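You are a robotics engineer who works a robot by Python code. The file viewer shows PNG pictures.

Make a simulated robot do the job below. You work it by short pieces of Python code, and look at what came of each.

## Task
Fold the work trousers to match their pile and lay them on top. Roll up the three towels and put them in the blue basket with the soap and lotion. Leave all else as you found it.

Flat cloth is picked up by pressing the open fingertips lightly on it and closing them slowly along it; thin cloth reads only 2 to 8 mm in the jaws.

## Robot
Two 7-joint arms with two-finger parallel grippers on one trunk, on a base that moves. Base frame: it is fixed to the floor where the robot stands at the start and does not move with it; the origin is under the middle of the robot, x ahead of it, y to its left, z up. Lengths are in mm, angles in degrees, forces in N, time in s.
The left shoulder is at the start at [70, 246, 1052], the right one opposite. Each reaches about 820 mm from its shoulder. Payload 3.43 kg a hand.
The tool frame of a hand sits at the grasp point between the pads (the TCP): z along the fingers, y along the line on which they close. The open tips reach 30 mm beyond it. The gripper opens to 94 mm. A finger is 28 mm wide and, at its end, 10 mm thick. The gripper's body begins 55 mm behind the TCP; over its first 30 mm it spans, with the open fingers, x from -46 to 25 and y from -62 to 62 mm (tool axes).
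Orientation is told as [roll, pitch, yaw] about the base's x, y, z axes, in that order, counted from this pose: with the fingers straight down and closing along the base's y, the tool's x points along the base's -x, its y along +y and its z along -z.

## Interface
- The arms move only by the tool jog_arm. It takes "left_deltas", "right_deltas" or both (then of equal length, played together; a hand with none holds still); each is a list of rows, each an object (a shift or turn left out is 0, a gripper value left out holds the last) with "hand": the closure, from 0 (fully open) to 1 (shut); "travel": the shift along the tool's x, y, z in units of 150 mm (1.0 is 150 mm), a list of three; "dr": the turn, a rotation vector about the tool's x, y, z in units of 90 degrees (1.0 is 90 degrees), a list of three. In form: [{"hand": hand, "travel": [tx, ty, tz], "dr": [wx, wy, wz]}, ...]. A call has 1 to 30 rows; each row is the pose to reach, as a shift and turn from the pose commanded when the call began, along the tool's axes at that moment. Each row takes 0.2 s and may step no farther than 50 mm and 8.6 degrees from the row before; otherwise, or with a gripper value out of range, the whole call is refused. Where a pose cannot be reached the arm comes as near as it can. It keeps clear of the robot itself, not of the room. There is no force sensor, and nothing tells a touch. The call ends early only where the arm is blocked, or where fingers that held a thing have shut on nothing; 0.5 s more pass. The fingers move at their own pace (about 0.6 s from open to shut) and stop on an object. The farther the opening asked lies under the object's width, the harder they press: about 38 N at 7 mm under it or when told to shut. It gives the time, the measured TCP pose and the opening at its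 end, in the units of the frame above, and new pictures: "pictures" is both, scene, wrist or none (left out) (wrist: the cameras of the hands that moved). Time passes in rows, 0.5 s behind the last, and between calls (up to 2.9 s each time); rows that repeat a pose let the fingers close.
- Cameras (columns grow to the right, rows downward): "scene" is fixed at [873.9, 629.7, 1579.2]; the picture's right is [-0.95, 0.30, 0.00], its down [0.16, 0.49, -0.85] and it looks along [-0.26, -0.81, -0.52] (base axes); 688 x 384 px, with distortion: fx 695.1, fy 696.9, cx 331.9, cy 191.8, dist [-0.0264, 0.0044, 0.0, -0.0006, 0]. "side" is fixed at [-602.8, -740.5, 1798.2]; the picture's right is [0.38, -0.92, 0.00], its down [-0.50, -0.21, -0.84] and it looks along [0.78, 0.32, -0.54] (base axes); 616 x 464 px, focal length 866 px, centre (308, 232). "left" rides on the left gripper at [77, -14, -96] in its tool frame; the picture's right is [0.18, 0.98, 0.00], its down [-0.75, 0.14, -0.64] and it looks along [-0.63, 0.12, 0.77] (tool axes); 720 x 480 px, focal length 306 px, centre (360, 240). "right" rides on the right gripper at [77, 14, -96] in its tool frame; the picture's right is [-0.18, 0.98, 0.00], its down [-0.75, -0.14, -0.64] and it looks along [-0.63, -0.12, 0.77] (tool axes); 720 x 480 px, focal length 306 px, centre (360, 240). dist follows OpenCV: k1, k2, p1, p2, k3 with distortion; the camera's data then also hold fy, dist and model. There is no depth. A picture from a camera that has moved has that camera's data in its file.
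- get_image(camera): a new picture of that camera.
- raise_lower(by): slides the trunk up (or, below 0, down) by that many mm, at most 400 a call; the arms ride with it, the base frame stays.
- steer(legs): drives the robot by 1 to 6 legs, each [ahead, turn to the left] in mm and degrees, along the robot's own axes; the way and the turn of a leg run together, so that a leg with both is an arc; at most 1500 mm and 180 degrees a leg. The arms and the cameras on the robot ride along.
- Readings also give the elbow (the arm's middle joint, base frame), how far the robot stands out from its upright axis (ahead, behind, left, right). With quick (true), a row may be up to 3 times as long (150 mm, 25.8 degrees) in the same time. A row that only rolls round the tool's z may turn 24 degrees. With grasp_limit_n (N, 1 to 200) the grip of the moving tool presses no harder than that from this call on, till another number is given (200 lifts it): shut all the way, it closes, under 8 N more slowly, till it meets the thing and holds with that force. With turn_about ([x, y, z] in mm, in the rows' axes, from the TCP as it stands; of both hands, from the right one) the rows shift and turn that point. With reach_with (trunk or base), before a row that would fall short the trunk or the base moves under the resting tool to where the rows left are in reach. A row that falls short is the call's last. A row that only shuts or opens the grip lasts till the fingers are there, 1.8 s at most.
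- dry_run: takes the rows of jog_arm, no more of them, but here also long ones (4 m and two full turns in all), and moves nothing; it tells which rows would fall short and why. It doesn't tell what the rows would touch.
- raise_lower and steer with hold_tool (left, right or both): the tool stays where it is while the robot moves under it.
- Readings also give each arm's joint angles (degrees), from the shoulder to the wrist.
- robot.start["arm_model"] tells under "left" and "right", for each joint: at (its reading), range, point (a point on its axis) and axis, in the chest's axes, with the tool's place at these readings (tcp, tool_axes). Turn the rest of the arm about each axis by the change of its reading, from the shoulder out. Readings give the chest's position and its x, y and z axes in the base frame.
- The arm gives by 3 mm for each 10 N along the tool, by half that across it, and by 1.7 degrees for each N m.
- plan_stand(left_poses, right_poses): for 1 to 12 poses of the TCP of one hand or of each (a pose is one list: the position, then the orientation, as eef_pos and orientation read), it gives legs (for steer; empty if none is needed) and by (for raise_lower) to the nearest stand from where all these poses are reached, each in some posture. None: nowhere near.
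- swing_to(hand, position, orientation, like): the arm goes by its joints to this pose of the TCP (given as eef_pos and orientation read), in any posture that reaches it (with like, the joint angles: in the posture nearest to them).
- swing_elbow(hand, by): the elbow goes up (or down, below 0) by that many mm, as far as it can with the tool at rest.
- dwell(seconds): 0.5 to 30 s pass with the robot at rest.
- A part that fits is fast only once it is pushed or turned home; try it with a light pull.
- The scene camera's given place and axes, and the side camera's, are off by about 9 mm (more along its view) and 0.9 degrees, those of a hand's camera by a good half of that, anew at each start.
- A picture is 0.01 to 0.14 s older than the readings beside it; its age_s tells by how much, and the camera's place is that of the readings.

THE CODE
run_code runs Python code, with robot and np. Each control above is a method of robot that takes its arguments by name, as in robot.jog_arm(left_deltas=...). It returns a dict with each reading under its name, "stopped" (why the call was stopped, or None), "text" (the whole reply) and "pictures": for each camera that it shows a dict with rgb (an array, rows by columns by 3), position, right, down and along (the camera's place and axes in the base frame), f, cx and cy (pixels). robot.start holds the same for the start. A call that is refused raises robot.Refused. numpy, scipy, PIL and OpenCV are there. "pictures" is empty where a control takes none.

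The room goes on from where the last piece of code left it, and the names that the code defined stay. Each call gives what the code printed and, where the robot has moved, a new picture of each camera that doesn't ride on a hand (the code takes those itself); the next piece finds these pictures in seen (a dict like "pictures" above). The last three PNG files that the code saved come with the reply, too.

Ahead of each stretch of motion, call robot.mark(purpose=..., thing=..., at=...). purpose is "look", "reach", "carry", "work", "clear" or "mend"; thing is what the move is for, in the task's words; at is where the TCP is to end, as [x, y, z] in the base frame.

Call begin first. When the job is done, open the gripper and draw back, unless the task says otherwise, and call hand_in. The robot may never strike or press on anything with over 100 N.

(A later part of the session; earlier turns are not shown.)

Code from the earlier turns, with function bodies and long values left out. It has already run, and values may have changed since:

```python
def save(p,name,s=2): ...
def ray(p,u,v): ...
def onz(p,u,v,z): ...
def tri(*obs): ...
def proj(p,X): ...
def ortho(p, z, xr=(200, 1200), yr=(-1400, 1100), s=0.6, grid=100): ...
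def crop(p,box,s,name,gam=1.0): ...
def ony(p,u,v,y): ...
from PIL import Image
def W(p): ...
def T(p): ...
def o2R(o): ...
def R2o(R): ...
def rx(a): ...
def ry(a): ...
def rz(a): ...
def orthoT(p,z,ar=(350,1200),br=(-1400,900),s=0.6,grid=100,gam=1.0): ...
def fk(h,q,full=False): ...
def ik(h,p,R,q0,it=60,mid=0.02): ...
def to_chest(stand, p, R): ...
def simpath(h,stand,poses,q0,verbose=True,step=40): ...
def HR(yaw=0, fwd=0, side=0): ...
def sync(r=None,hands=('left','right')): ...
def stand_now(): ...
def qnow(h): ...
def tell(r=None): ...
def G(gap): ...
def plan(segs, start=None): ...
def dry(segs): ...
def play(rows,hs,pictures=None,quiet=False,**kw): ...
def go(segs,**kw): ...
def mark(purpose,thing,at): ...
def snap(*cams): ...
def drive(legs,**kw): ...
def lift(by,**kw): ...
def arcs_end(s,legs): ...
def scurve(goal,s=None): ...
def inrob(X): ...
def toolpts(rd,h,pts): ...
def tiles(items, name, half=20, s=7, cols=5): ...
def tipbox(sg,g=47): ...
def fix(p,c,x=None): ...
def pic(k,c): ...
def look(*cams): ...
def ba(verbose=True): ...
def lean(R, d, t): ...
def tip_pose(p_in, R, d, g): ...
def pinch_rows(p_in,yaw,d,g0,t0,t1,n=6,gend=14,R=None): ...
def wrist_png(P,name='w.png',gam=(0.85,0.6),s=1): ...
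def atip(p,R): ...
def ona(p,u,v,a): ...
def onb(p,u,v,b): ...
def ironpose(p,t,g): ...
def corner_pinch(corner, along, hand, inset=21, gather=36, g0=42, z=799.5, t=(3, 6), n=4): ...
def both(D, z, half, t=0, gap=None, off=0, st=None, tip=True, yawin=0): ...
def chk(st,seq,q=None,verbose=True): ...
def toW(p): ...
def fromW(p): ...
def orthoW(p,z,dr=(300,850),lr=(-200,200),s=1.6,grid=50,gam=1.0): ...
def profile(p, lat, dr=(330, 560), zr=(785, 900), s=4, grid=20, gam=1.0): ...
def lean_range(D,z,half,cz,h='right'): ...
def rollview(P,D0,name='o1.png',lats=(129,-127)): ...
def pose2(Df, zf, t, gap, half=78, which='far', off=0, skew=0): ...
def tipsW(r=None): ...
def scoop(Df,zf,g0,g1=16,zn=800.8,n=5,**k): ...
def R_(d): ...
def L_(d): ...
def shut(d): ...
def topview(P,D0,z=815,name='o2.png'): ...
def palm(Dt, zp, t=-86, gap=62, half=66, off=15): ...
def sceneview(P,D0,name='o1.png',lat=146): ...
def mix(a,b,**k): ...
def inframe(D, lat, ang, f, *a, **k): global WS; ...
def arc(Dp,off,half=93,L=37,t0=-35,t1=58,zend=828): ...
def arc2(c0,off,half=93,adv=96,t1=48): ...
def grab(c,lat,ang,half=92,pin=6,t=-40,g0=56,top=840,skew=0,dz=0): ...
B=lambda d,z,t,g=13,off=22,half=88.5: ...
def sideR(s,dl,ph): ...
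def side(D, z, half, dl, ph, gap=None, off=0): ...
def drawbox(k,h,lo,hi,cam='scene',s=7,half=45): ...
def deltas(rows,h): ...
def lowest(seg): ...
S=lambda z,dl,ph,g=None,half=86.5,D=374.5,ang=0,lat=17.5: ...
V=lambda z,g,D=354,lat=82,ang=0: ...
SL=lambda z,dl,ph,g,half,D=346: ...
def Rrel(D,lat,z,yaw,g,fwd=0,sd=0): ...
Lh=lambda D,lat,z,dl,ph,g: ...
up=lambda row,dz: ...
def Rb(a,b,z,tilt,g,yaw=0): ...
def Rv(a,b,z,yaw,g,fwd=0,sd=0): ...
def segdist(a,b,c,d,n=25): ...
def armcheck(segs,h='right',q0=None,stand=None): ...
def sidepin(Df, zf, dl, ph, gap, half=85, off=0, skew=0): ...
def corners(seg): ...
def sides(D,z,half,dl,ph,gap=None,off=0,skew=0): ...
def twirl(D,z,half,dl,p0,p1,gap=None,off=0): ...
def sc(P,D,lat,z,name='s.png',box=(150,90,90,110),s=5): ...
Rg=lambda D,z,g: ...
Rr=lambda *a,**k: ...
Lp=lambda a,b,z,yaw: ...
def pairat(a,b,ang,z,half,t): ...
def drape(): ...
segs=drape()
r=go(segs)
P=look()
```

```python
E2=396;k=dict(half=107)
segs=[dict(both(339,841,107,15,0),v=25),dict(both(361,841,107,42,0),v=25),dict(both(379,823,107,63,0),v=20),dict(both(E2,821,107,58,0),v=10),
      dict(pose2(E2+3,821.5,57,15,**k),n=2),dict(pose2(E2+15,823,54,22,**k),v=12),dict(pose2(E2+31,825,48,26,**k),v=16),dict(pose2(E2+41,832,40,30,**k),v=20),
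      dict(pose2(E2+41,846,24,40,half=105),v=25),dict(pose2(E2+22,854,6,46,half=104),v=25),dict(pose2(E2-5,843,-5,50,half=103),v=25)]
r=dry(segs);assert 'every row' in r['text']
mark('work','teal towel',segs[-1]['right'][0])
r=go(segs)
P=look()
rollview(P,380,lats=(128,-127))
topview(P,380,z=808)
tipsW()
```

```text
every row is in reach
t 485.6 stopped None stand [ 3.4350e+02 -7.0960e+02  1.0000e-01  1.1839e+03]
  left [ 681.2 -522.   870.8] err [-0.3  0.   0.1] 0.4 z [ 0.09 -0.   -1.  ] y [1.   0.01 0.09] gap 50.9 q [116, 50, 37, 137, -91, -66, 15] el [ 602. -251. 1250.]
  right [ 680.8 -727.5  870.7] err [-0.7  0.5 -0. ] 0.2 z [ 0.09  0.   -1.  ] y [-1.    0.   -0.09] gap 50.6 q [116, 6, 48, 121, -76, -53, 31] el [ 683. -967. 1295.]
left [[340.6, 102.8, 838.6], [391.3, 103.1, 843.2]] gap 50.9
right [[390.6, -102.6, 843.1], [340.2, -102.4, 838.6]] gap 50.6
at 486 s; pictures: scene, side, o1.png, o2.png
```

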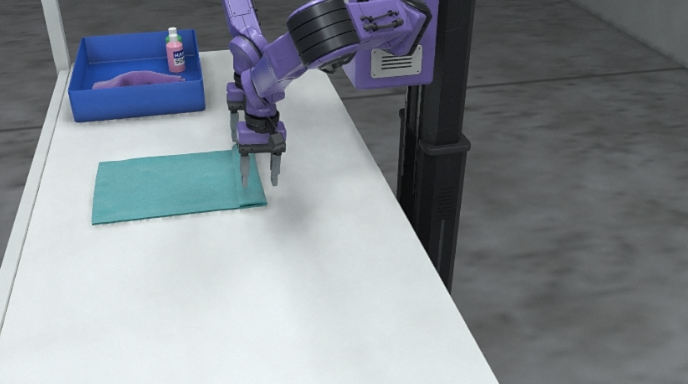

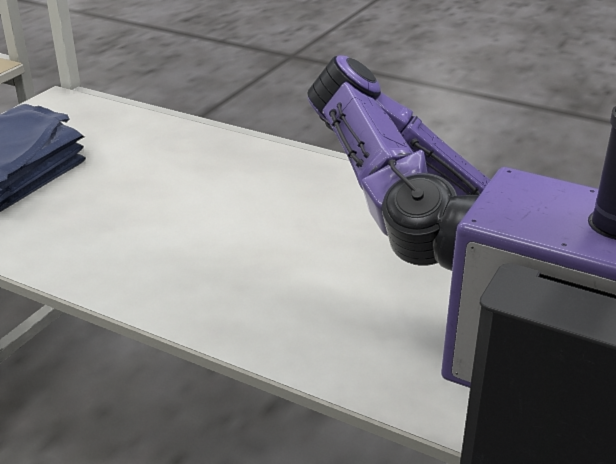

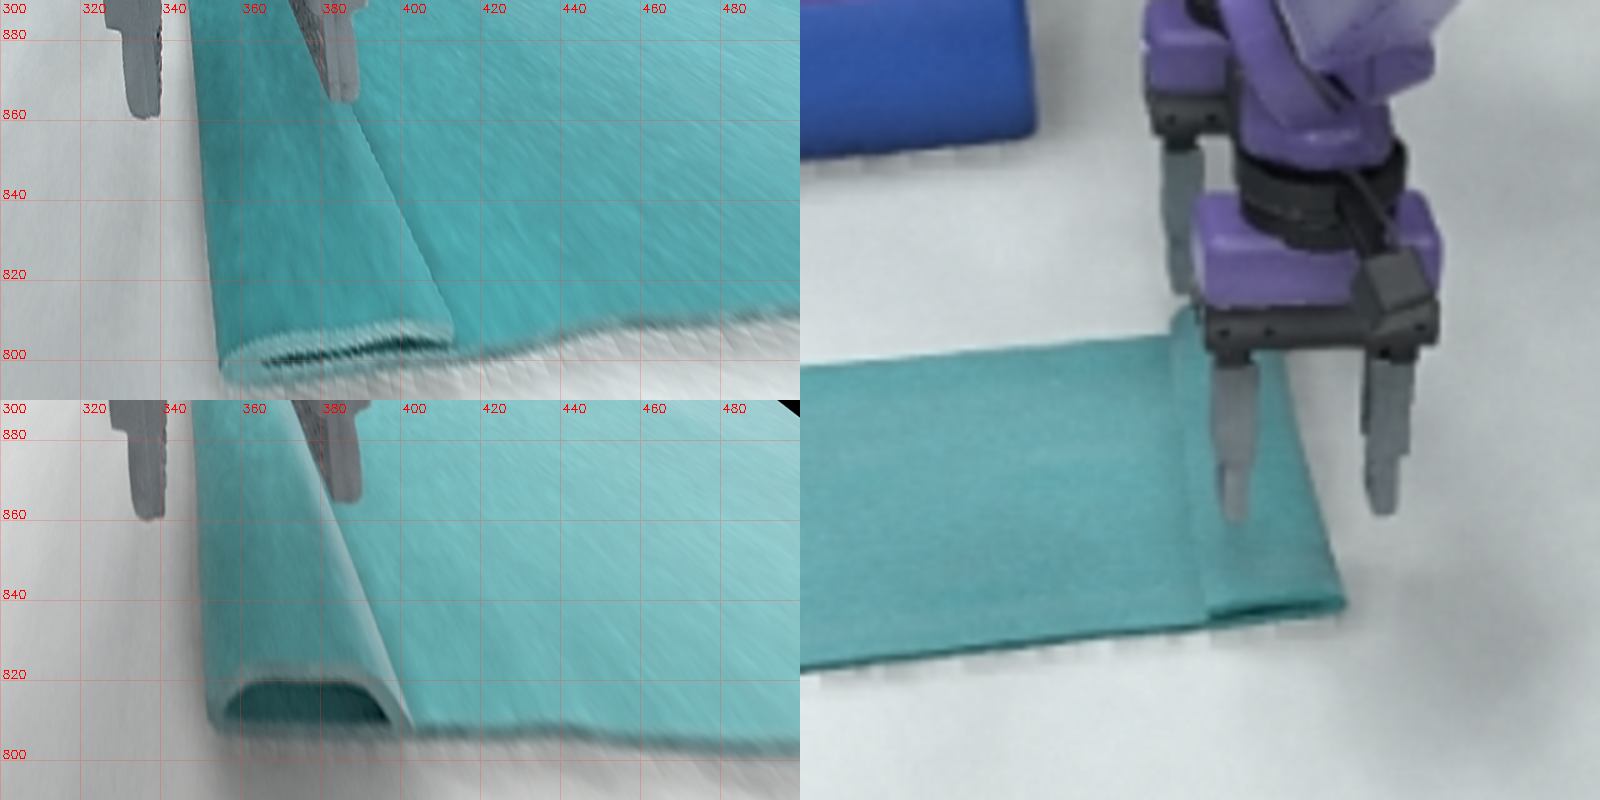

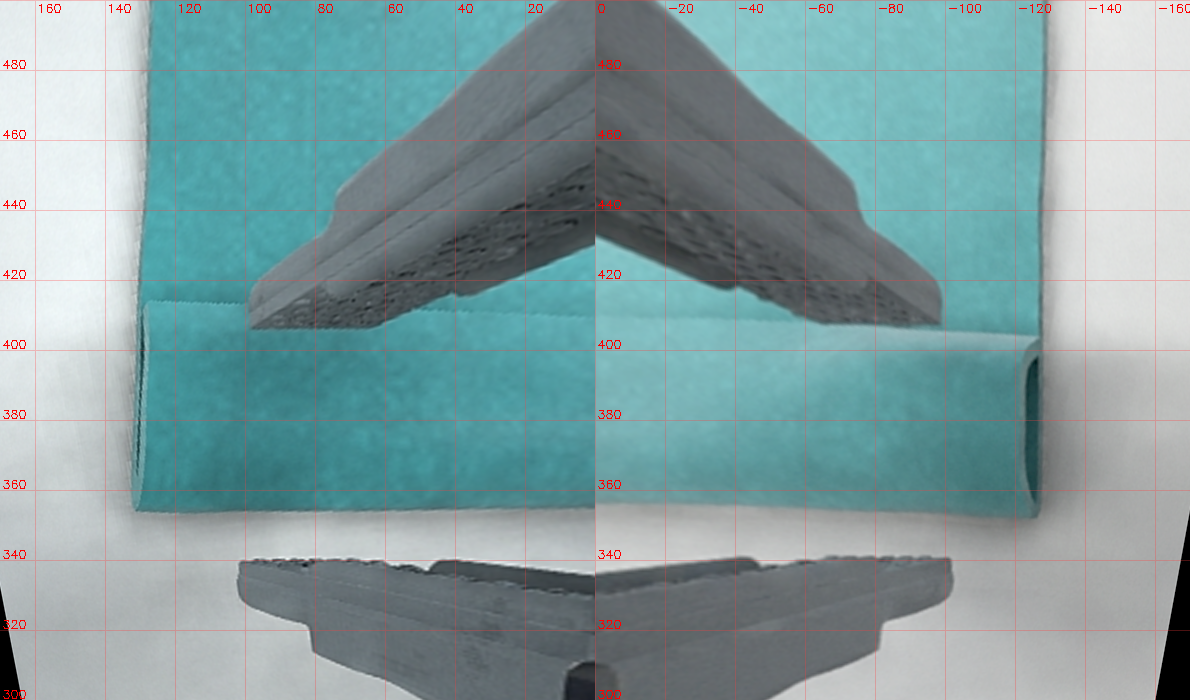

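```python
Df=391;k=dict(half=103,off=2)
sc_=scoop(Df,805.8,48,g1=16,n=3,**k)
segs=[dict({h:up(sc_[0][h],14) for h in('left','right')},v=25),dict(sc_[0],v=7)]+sc_[1:]+[shut(pose2(Df,806,-4,13,**k))]
mark('reach','teal towel',segs[-1]['right'][0])
r=go(segs)
P=look()
rollview(P,390,lats=(130,-126),name='o2.png')
assert min(r['left_finger_gap'],r['right_finger_gap'])>5
segs=[dict(both(381,820,103,4,0,2),v=15),dict(both(381,828,103,30,0,2),v=20),dict(both(387,826,103,62,0,2),v=20),dict(both(418,824,103,60,0,2),v=12)]
r=dry(segs);assert 'every row' in r['text']
mark('work','teal towel',segs[-1]['right'][0])
r=go(segs)
P=look()
rollview(P,410,lats=(130,-126))
tipsW()
```

```text
t 487.4 stopped None stand [ 3.4280e+02 -7.1000e+02  1.0000e-01  1.1836e+03]
  left [ 699.7 -520.7  836.8] err [-0.8 -0.7  1.3] 0.2 z [ 0.07 -0.   -1.  ] y [1.   0.   0.07] gap 5.8 q [110, 47, 38, 130, -93, -62, 11] el [ 620. -264. 1232.]
  right [ 699.7 -725.6  837.2] err [-0.7  0.4  1.7] 0.4 z [ 0.07  0.01 -1.  ] y [-1.   -0.   -0.07] gap 6.7 q [110, 6, 46, 114, -77, -52, 26] el [ 693. -962. 1266.]
every row is in reach
t 490.3 stopped None stand [ 3.4380e+02 -7.0990e+02  1.0000e-01  1.1831e+03]
  left [ 762.4 -520.3  838.7] err [ 0.4 -0.3 -0.3] 0.2 z [-0.87  0.   -0.5 ] y [ 0.5   0.   -0.87] gap 5.0 q [87, 16, 41, 59, 12, -127, -20] el [ 696. -403. 1148.]
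  right [ 762.1 -725.5  839.1] err [0.1 0.5 0.1] 0.3 z [-0.87  0.01 -0.5 ] y [-0.5   0.    0.87] gap 5.6 q [76, -8, 52, 34, 22, -138, -2] el [ 685. -893. 1097.]
left [[417.1, 104.8, 825.9], [419.6, 104.8, 821.5]] gap 5.0
right [[419.5, -100.4, 821.7], [416.7, -100.3, 826.5]] gap 5.6
at 490 s; pictures: scene, side, o2.png, o1.png
```

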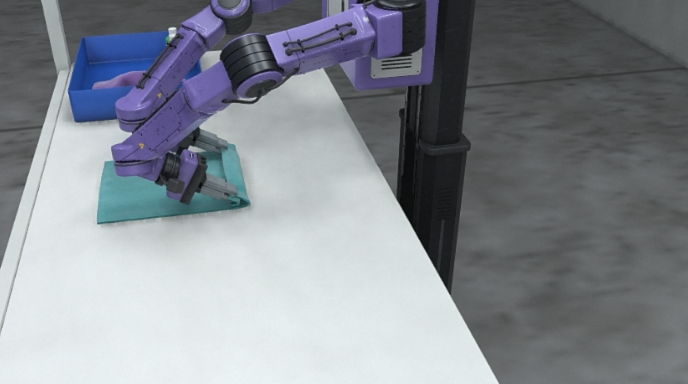

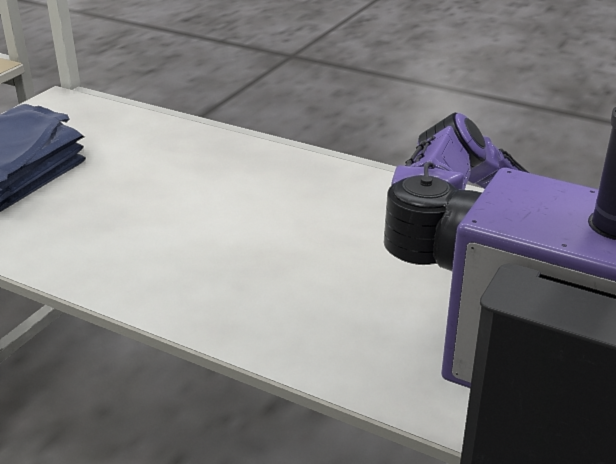

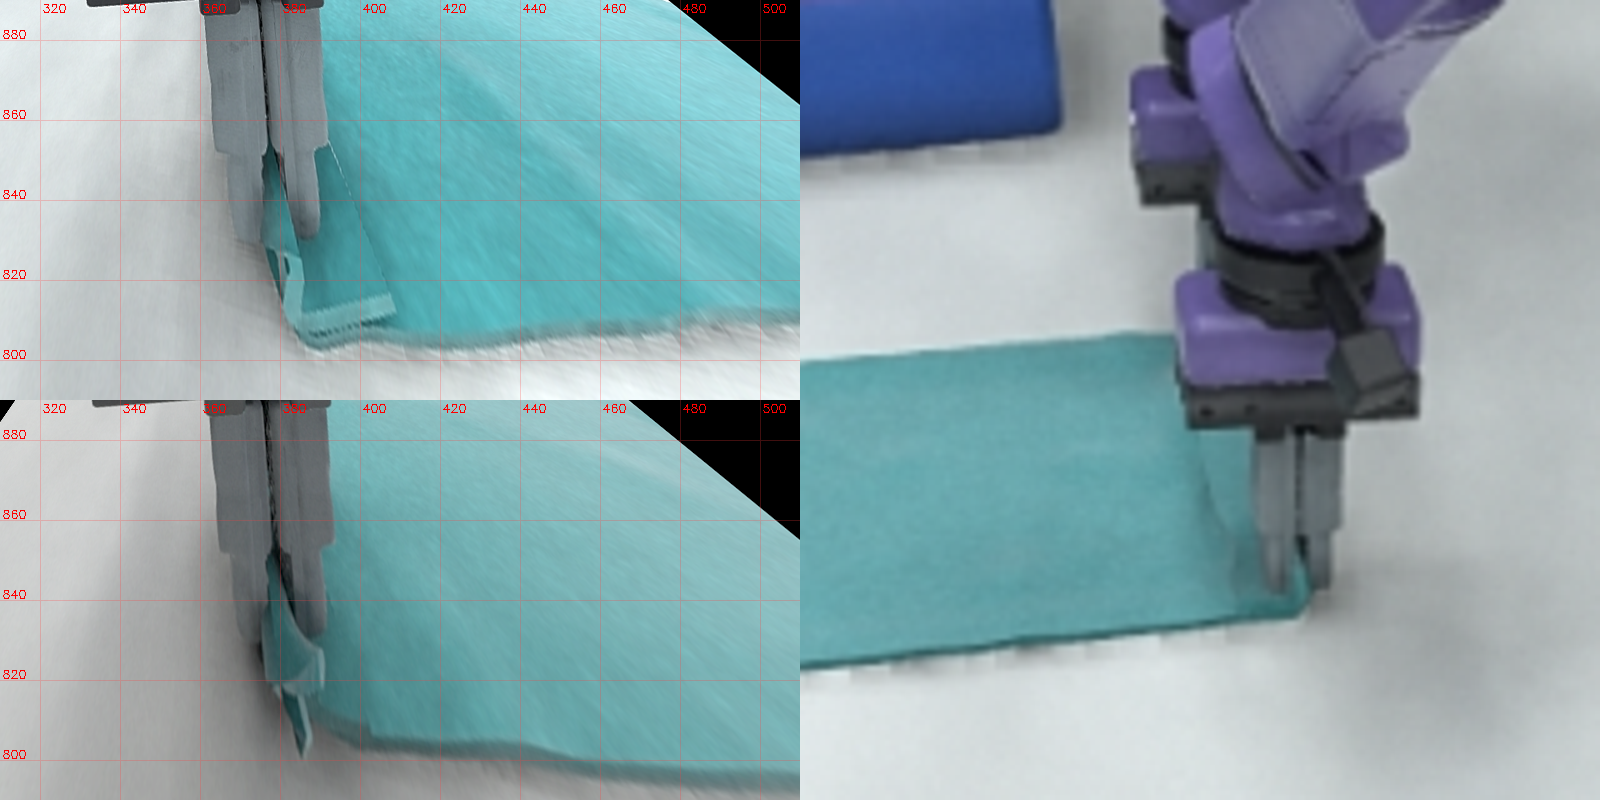

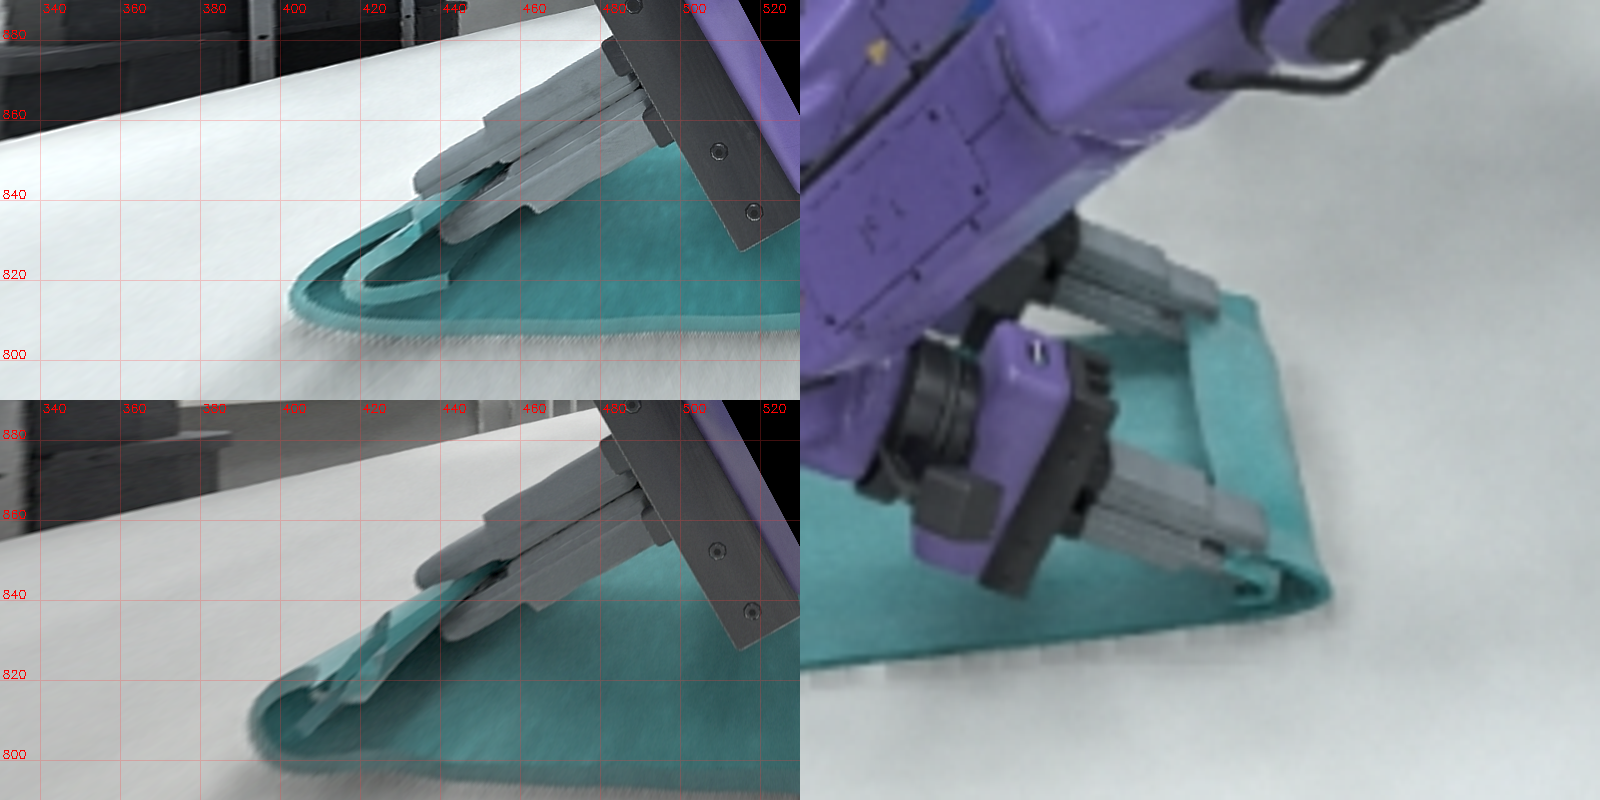

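```python
segs=[dict(both(423,834,103,58,0,2),v=7),dict(both(430,824,103,59,0,2),v=7)]
r=dry(segs+[pose2(435,822,57,17,half=103,off=2),pose2(447,823.5,54,25,half=103,off=2),pose2(463,825,48,29,half=103,off=2)]);assert 'every row' in r['text']
r=go(segs)
P=look()
rollview(P,410,lats=(127,-128))
tipsW()
```

```text
every row is in reach
t 491.7 stopped None stand [ 3.4360e+02 -7.0990e+02  1.0000e-01  1.1836e+03]
  left [ 773.4 -520.1  839.2] err [-0.3 -0.1 -0.3] 0.3 z [-0.86 -0.   -0.52] y [ 0.52 -0.   -0.86] gap 5.0 q [86, 15, 43, 56, 12, -129, -20] el [ 695. -406. 1143.]
  right [ 773.9 -725.5  839.4] err [ 0.2  0.5 -0.1] 0.1 z [-0.86  0.   -0.51] y [-0.51  0.    0.86] gap 5.6 q [74, -11, 52, 25, 26, -145, 1] el [ 676. -876. 1087.]
left [[428.4, 104.8, 825.8], [431.0, 104.8, 821.5]] gap 5.0
right [[431.6, -100.4, 821.6], [428.7, -100.4, 826.4]] gap 5.6
at 492 s; pictures: scene, side, o1.png
```

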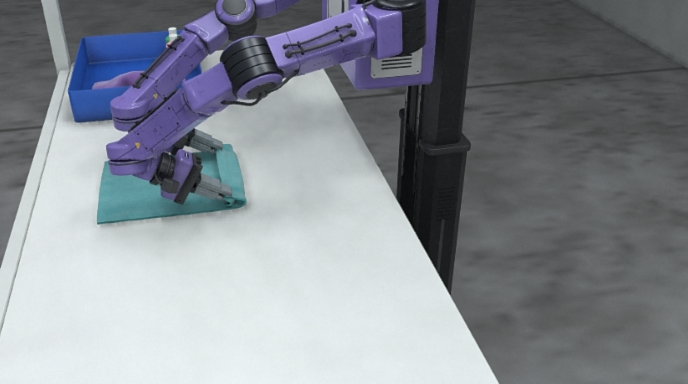

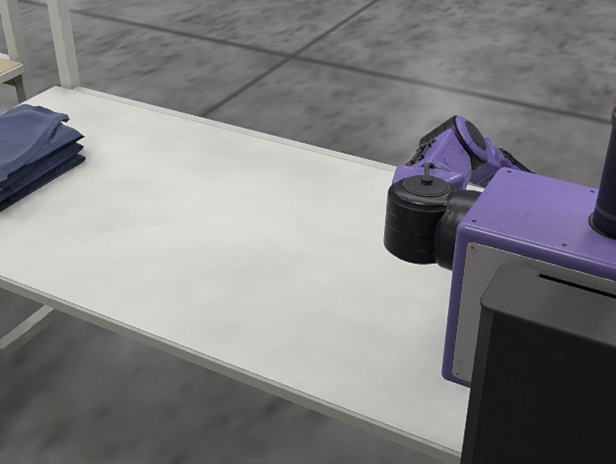

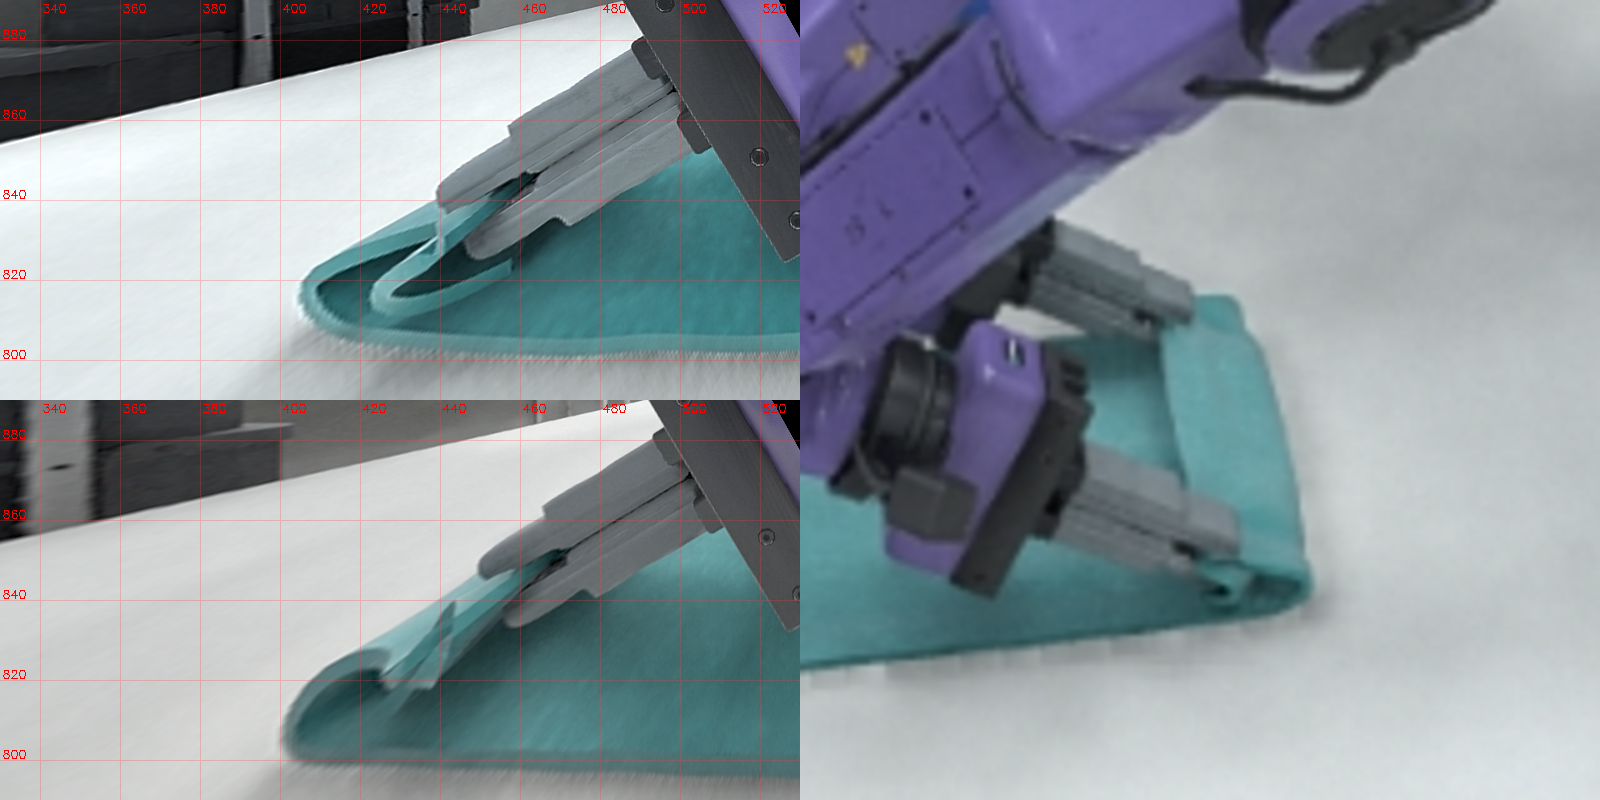

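```python
E2=431;k=dict(half=103,off=2)
segs=[dict(pose2(E2+3,822,57,17,**k),n=2),dict(pose2(E2+15,823.5,54,25,**k),v=12),dict(pose2(E2+31,825,48,29,**k),v=16),dict(pose2(E2+43,832,40,33,**k),v=20),
      dict(pose2(E2+45,848,24,44,**k),v=25),dict(pose2(E2+38,866,8,56,half=100,off=2),v=25),dict(side(426,868,90,62,176,68,1),v=25),dict(side(422,856,88,44,172,66,0),v=25)]
r=dry(segs);assert 'every row' in r['text']
mark('work','teal towel',segs[-1]['right'][0])
r=go(segs)
P=look()
wrist_png(P,'w.png')
rollview(P,420,lats=(128,-128))
topview(P,420,z=815)
```

```text
every row is in reach
t 495.5 stopped None stand [ 3.438e+02 -7.098e+02  1.000e-01  1.182e+03]
  left [ 740.6 -515.   877. ] err [0.6 0.4 0.2] 0.3 z [ 0.01 -0.72 -0.69] y [ 0.99 -0.09  0.1 ] gap 65.0 q [97, 74, 52, 117, -38, -44, -78] el [ 516. -191. 1176.]
  right [ 740.3 -734.7  876.8] err [ 0.3 -0.2 -0. ] 0.1 z [ 0.    0.72 -0.69] y [-0.99 -0.1  -0.1 ] gap 67.5 q [92, 45, 57, 117, -65, -23, -45] el [  635. -1145.  1174.]
at 496 s; pictures: scene, side, w.png, o1.png, o2.png
```

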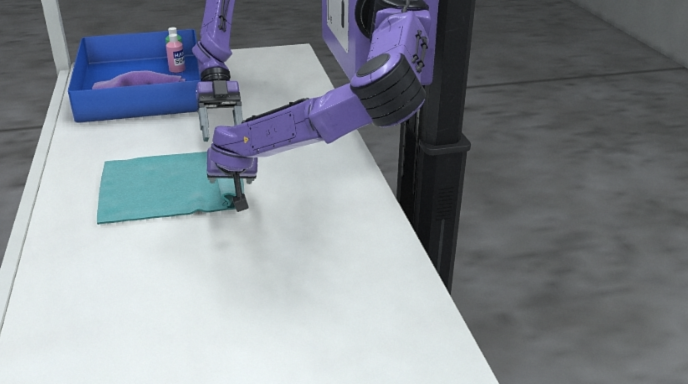

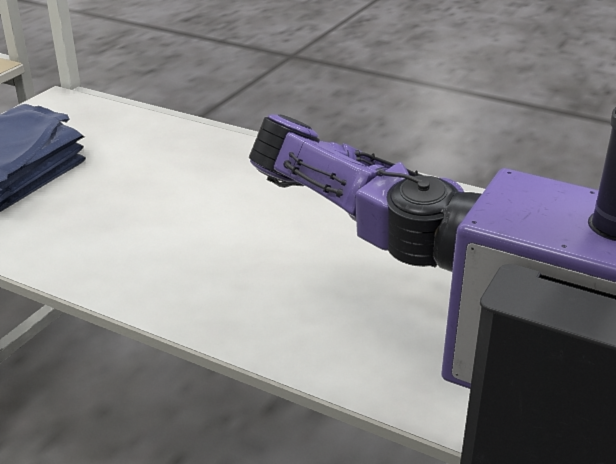

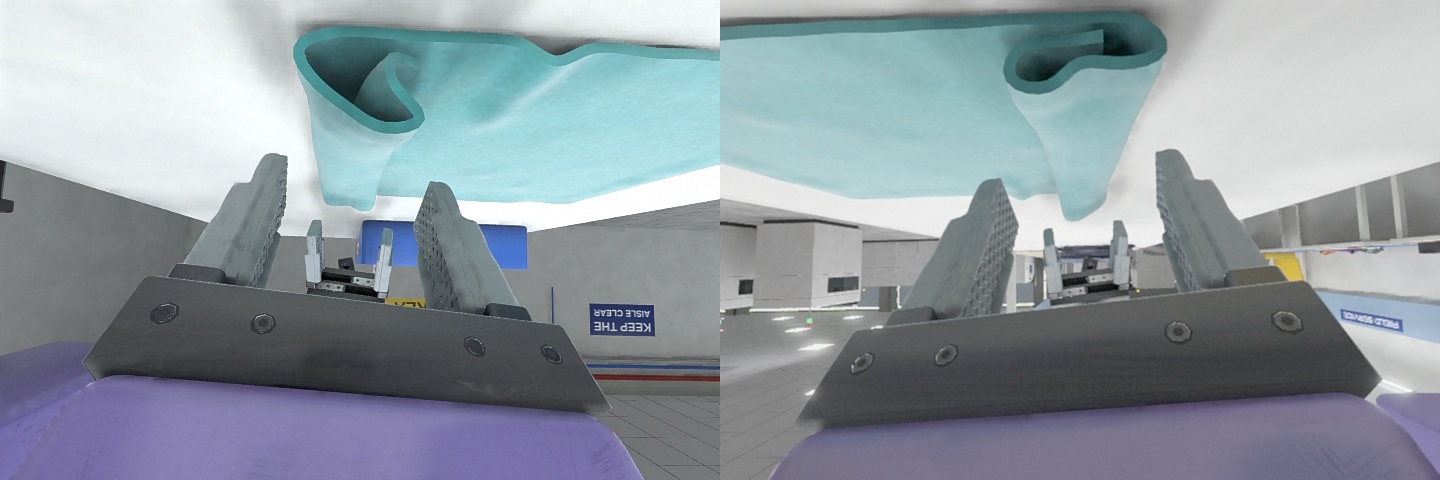

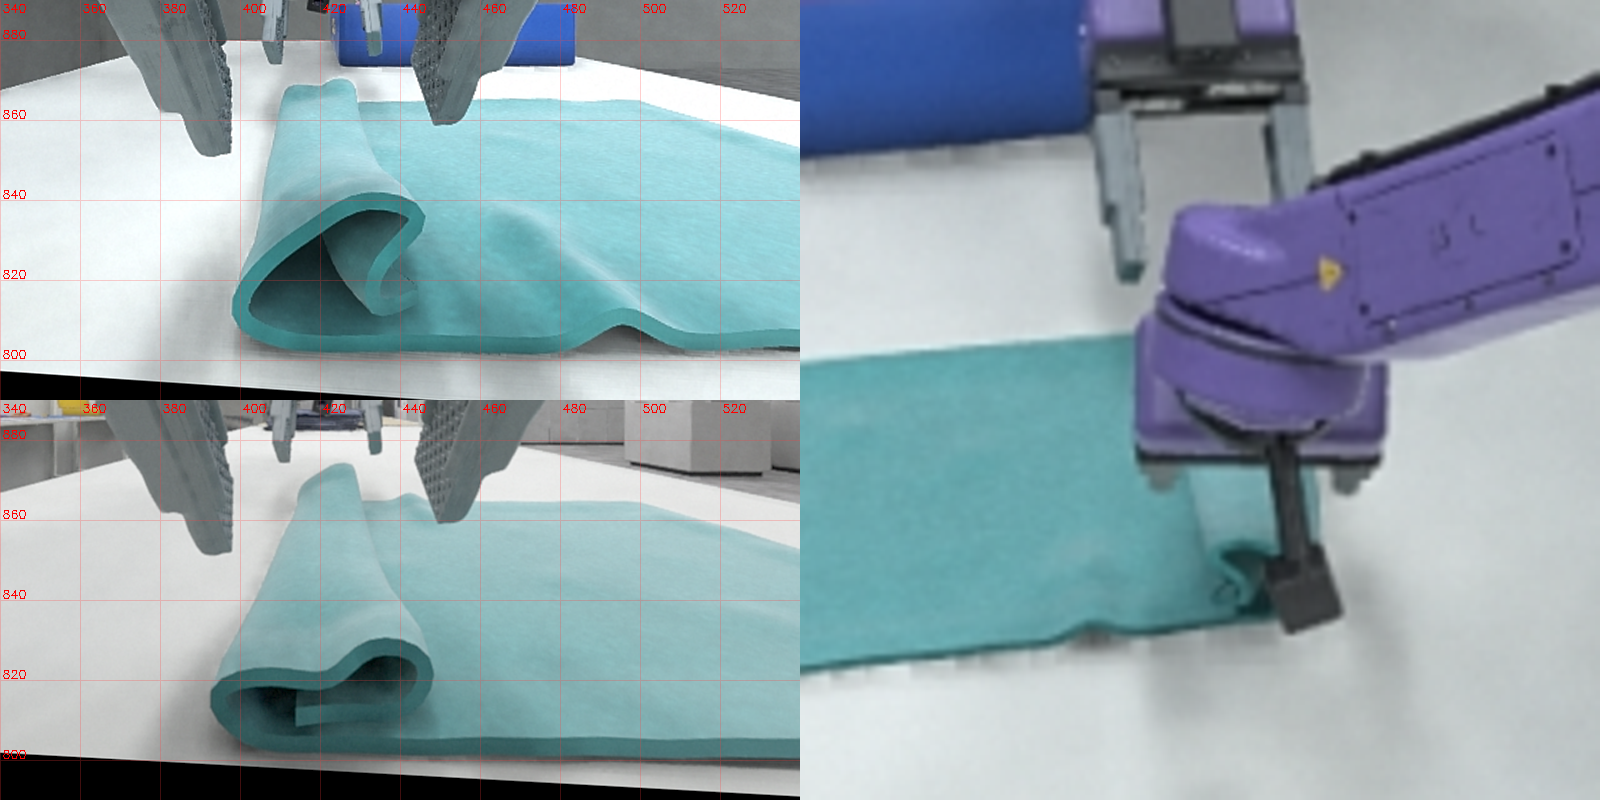

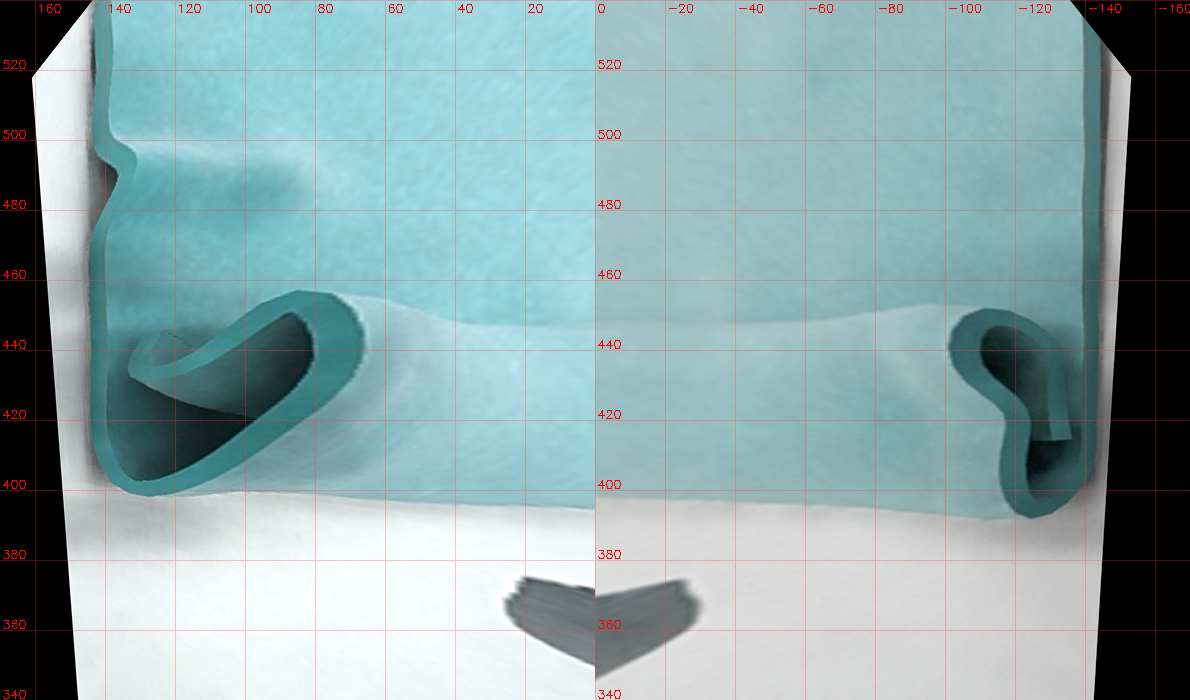

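```python
k=dict(half=86,skew=0,off=0)
gs=[dict(sidepin(444,828,38,171,58,**k),v=16),dict(sidepin(444,809.3,37,171,58,**k),v=9),sidepin(441,809.3,37,170,46,**k),sidepin(438,809.3,37,169,35,**k),sidepin(435,809.8,37,169,24,**k),sidepin(432,811,36,170,14,**k)]
for s in gs: corners(s)
last=shut(sidepin(431,812,36,171,12,**k))
r=dry(gs+[last]);assert 'every row' in r['text']
mark('reach','teal towel',last['right'][0])
r=go(gs+[last])
P=look()
wrist_png(P,'w.png')
rollview(P,420,lats=(128,-128))
```

```text
left [[386.7, 97.3, 820.9], [444.0, 91.7, 828.0]] right [[444.0, -91.7, 828.0], [386.7, -97.3, 820.9]] {'left': [819.6, 862.0, 835.0], 'right': [819.6, 862.0, 835.0]}
left [[386.7, 97.1, 802.1], [444.0, 91.6, 809.3]] right [[444.0, -91.6, 809.3], [386.7, -97.1, 802.1]] {'left': [800.8, 841.9, 813.6], 'right': [800.8, 841.9, 813.6]}
left [[395.7, 96.7, 802.9], [441.0, 91.9, 809.3]] right [[441.0, -91.9, 809.3], [395.7, -96.7, 802.9]] {'left': [801.5, 841.7, 814.0], 'right': [801.5, 841.7, 814.0]}
left [[403.6, 96.3, 804.0], [438.0, 92.3, 809.3]] right [[438.0, -92.3, 809.3], [403.6, -96.3, 804.0]] {'left': [802.4, 841.5, 814.5], 'right': [802.4, 841.5, 814.5]}
left [[411.4, 95.6, 806.1], [435.0, 92.9, 809.8]] right [[435.0, -92.9, 809.8], [411.4, -95.6, 806.1]] {'left': [804.6, 842.9, 815.8], 'right': [804.6, 842.9, 815.8]}
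left [[418.2, 94.8, 809.0], [432.0, 93.4, 811.0]] right [[432.0, -93.4, 811.0], [418.2, -94.8, 809.0]] {'left': [807.6, 844.2, 815.2], 'right': [807.6, 844.2, 815.2]}
every row is in reach
t 498.1 stopped None stand [ 3.4360e+02 -7.0980e+02  1.0000e-01  1.1819e+03]
  left [ 740.9 -515.   839.9] err [ 0.  -0.2 -0.2] 0.1 z [ 0.   -0.81 -0.59] y [ 0.99 -0.09  0.13] gap 9.1 q [84, 71, 57, 109, -20, -43, -101] el [ 529. -198. 1153.]
  right [ 740.6 -734.8  840.3] err [-0.3  0.5  0.2] 0.3 z [ 0.    0.81 -0.58] y [-0.99 -0.09 -0.13] gap 13.6 q [72, 49, 70, 111, -53, -23, -70] el [  611. -1156.  1108.]
at 498 s; pictures: scene, side, w.png, o1.png
```

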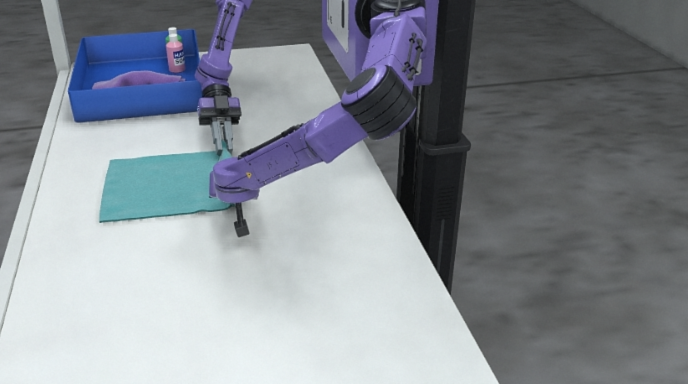

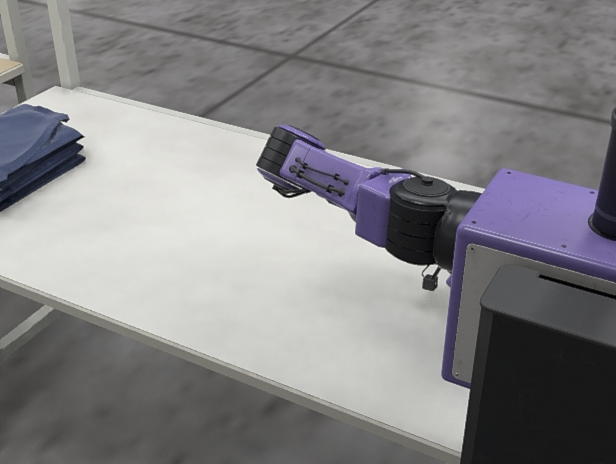

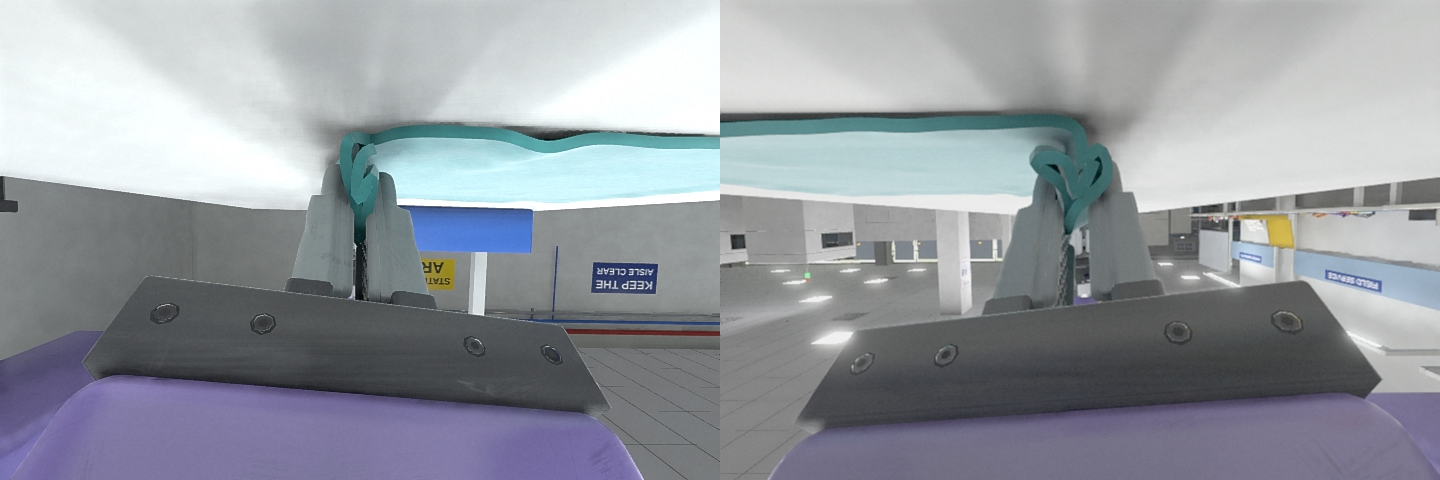

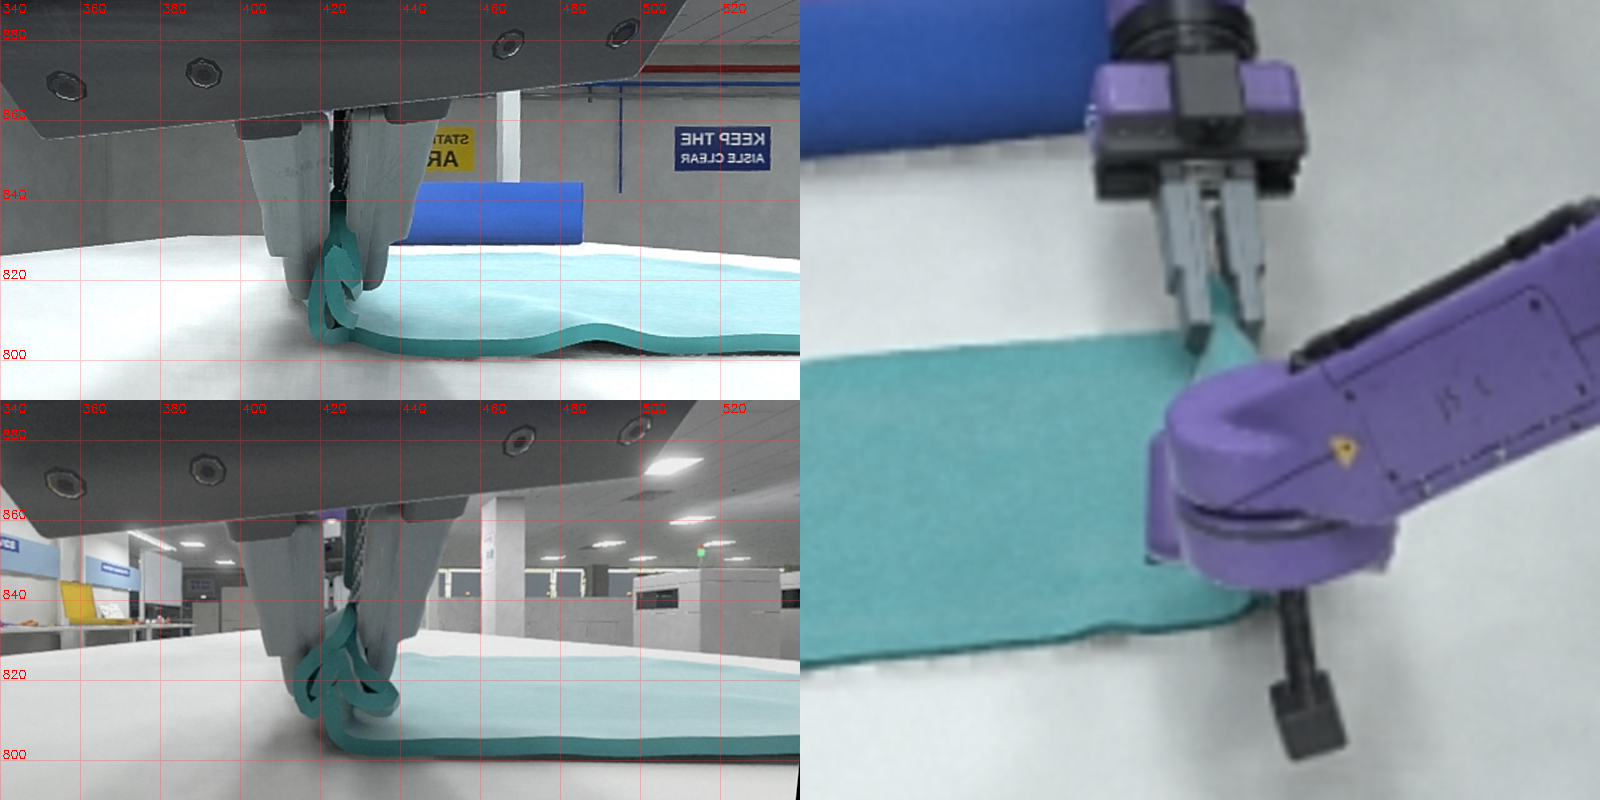

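```python
segs=[dict(side(424,840,86,30,175,0),v=15),dict(side(421,866,86,20,182,0),v=25),dict(side(418,896,85,11,192,0),v=30),dict(side(414,926,85,6,205,0),v=30)]
tw=twirl(414,926,85,6,205,486,0)
r=dry(segs+tw);assert 'every row' in r['text']
mark('work','teal towel',segs[-1]['right'][0])
r=go(segs+tw)
P=look()
wrist_png(P,'w.png')
sc(P,420,0,880)
Image.fromarray(orthoW(P['scene'],803,dr=(300,750),lr=(-250,250),s=1.6)).save('o2.png')
```

```text
every row is in reach
t 503.3 stopped None stand [ 3.4380e+02 -7.1010e+02  1.0000e-01  1.1825e+03]
  left [ 732.3 -510.8  928.8] err [ 0.3 -0.6 -0.3] 0.3 z [ 0.   -0.99 -0.11] y [ 0.58 -0.09  0.81] gap 8.6 q [117, 54, 9, 107, 58, -77, 172] el [ 583. -233. 1237.]
  right [ 732.  -739.4  928.8] err [ 0.   0.4 -0.3] 0.3 z [-0.    0.99 -0.1 ] y [-0.59 -0.09 -0.81] gap 8.6 q [97, 45, 40, 113, 59, -47, 158] el [  634. -1146.  1185.]
at 504 s; pictures: scene, side, w.png, s.png, o2.png
```

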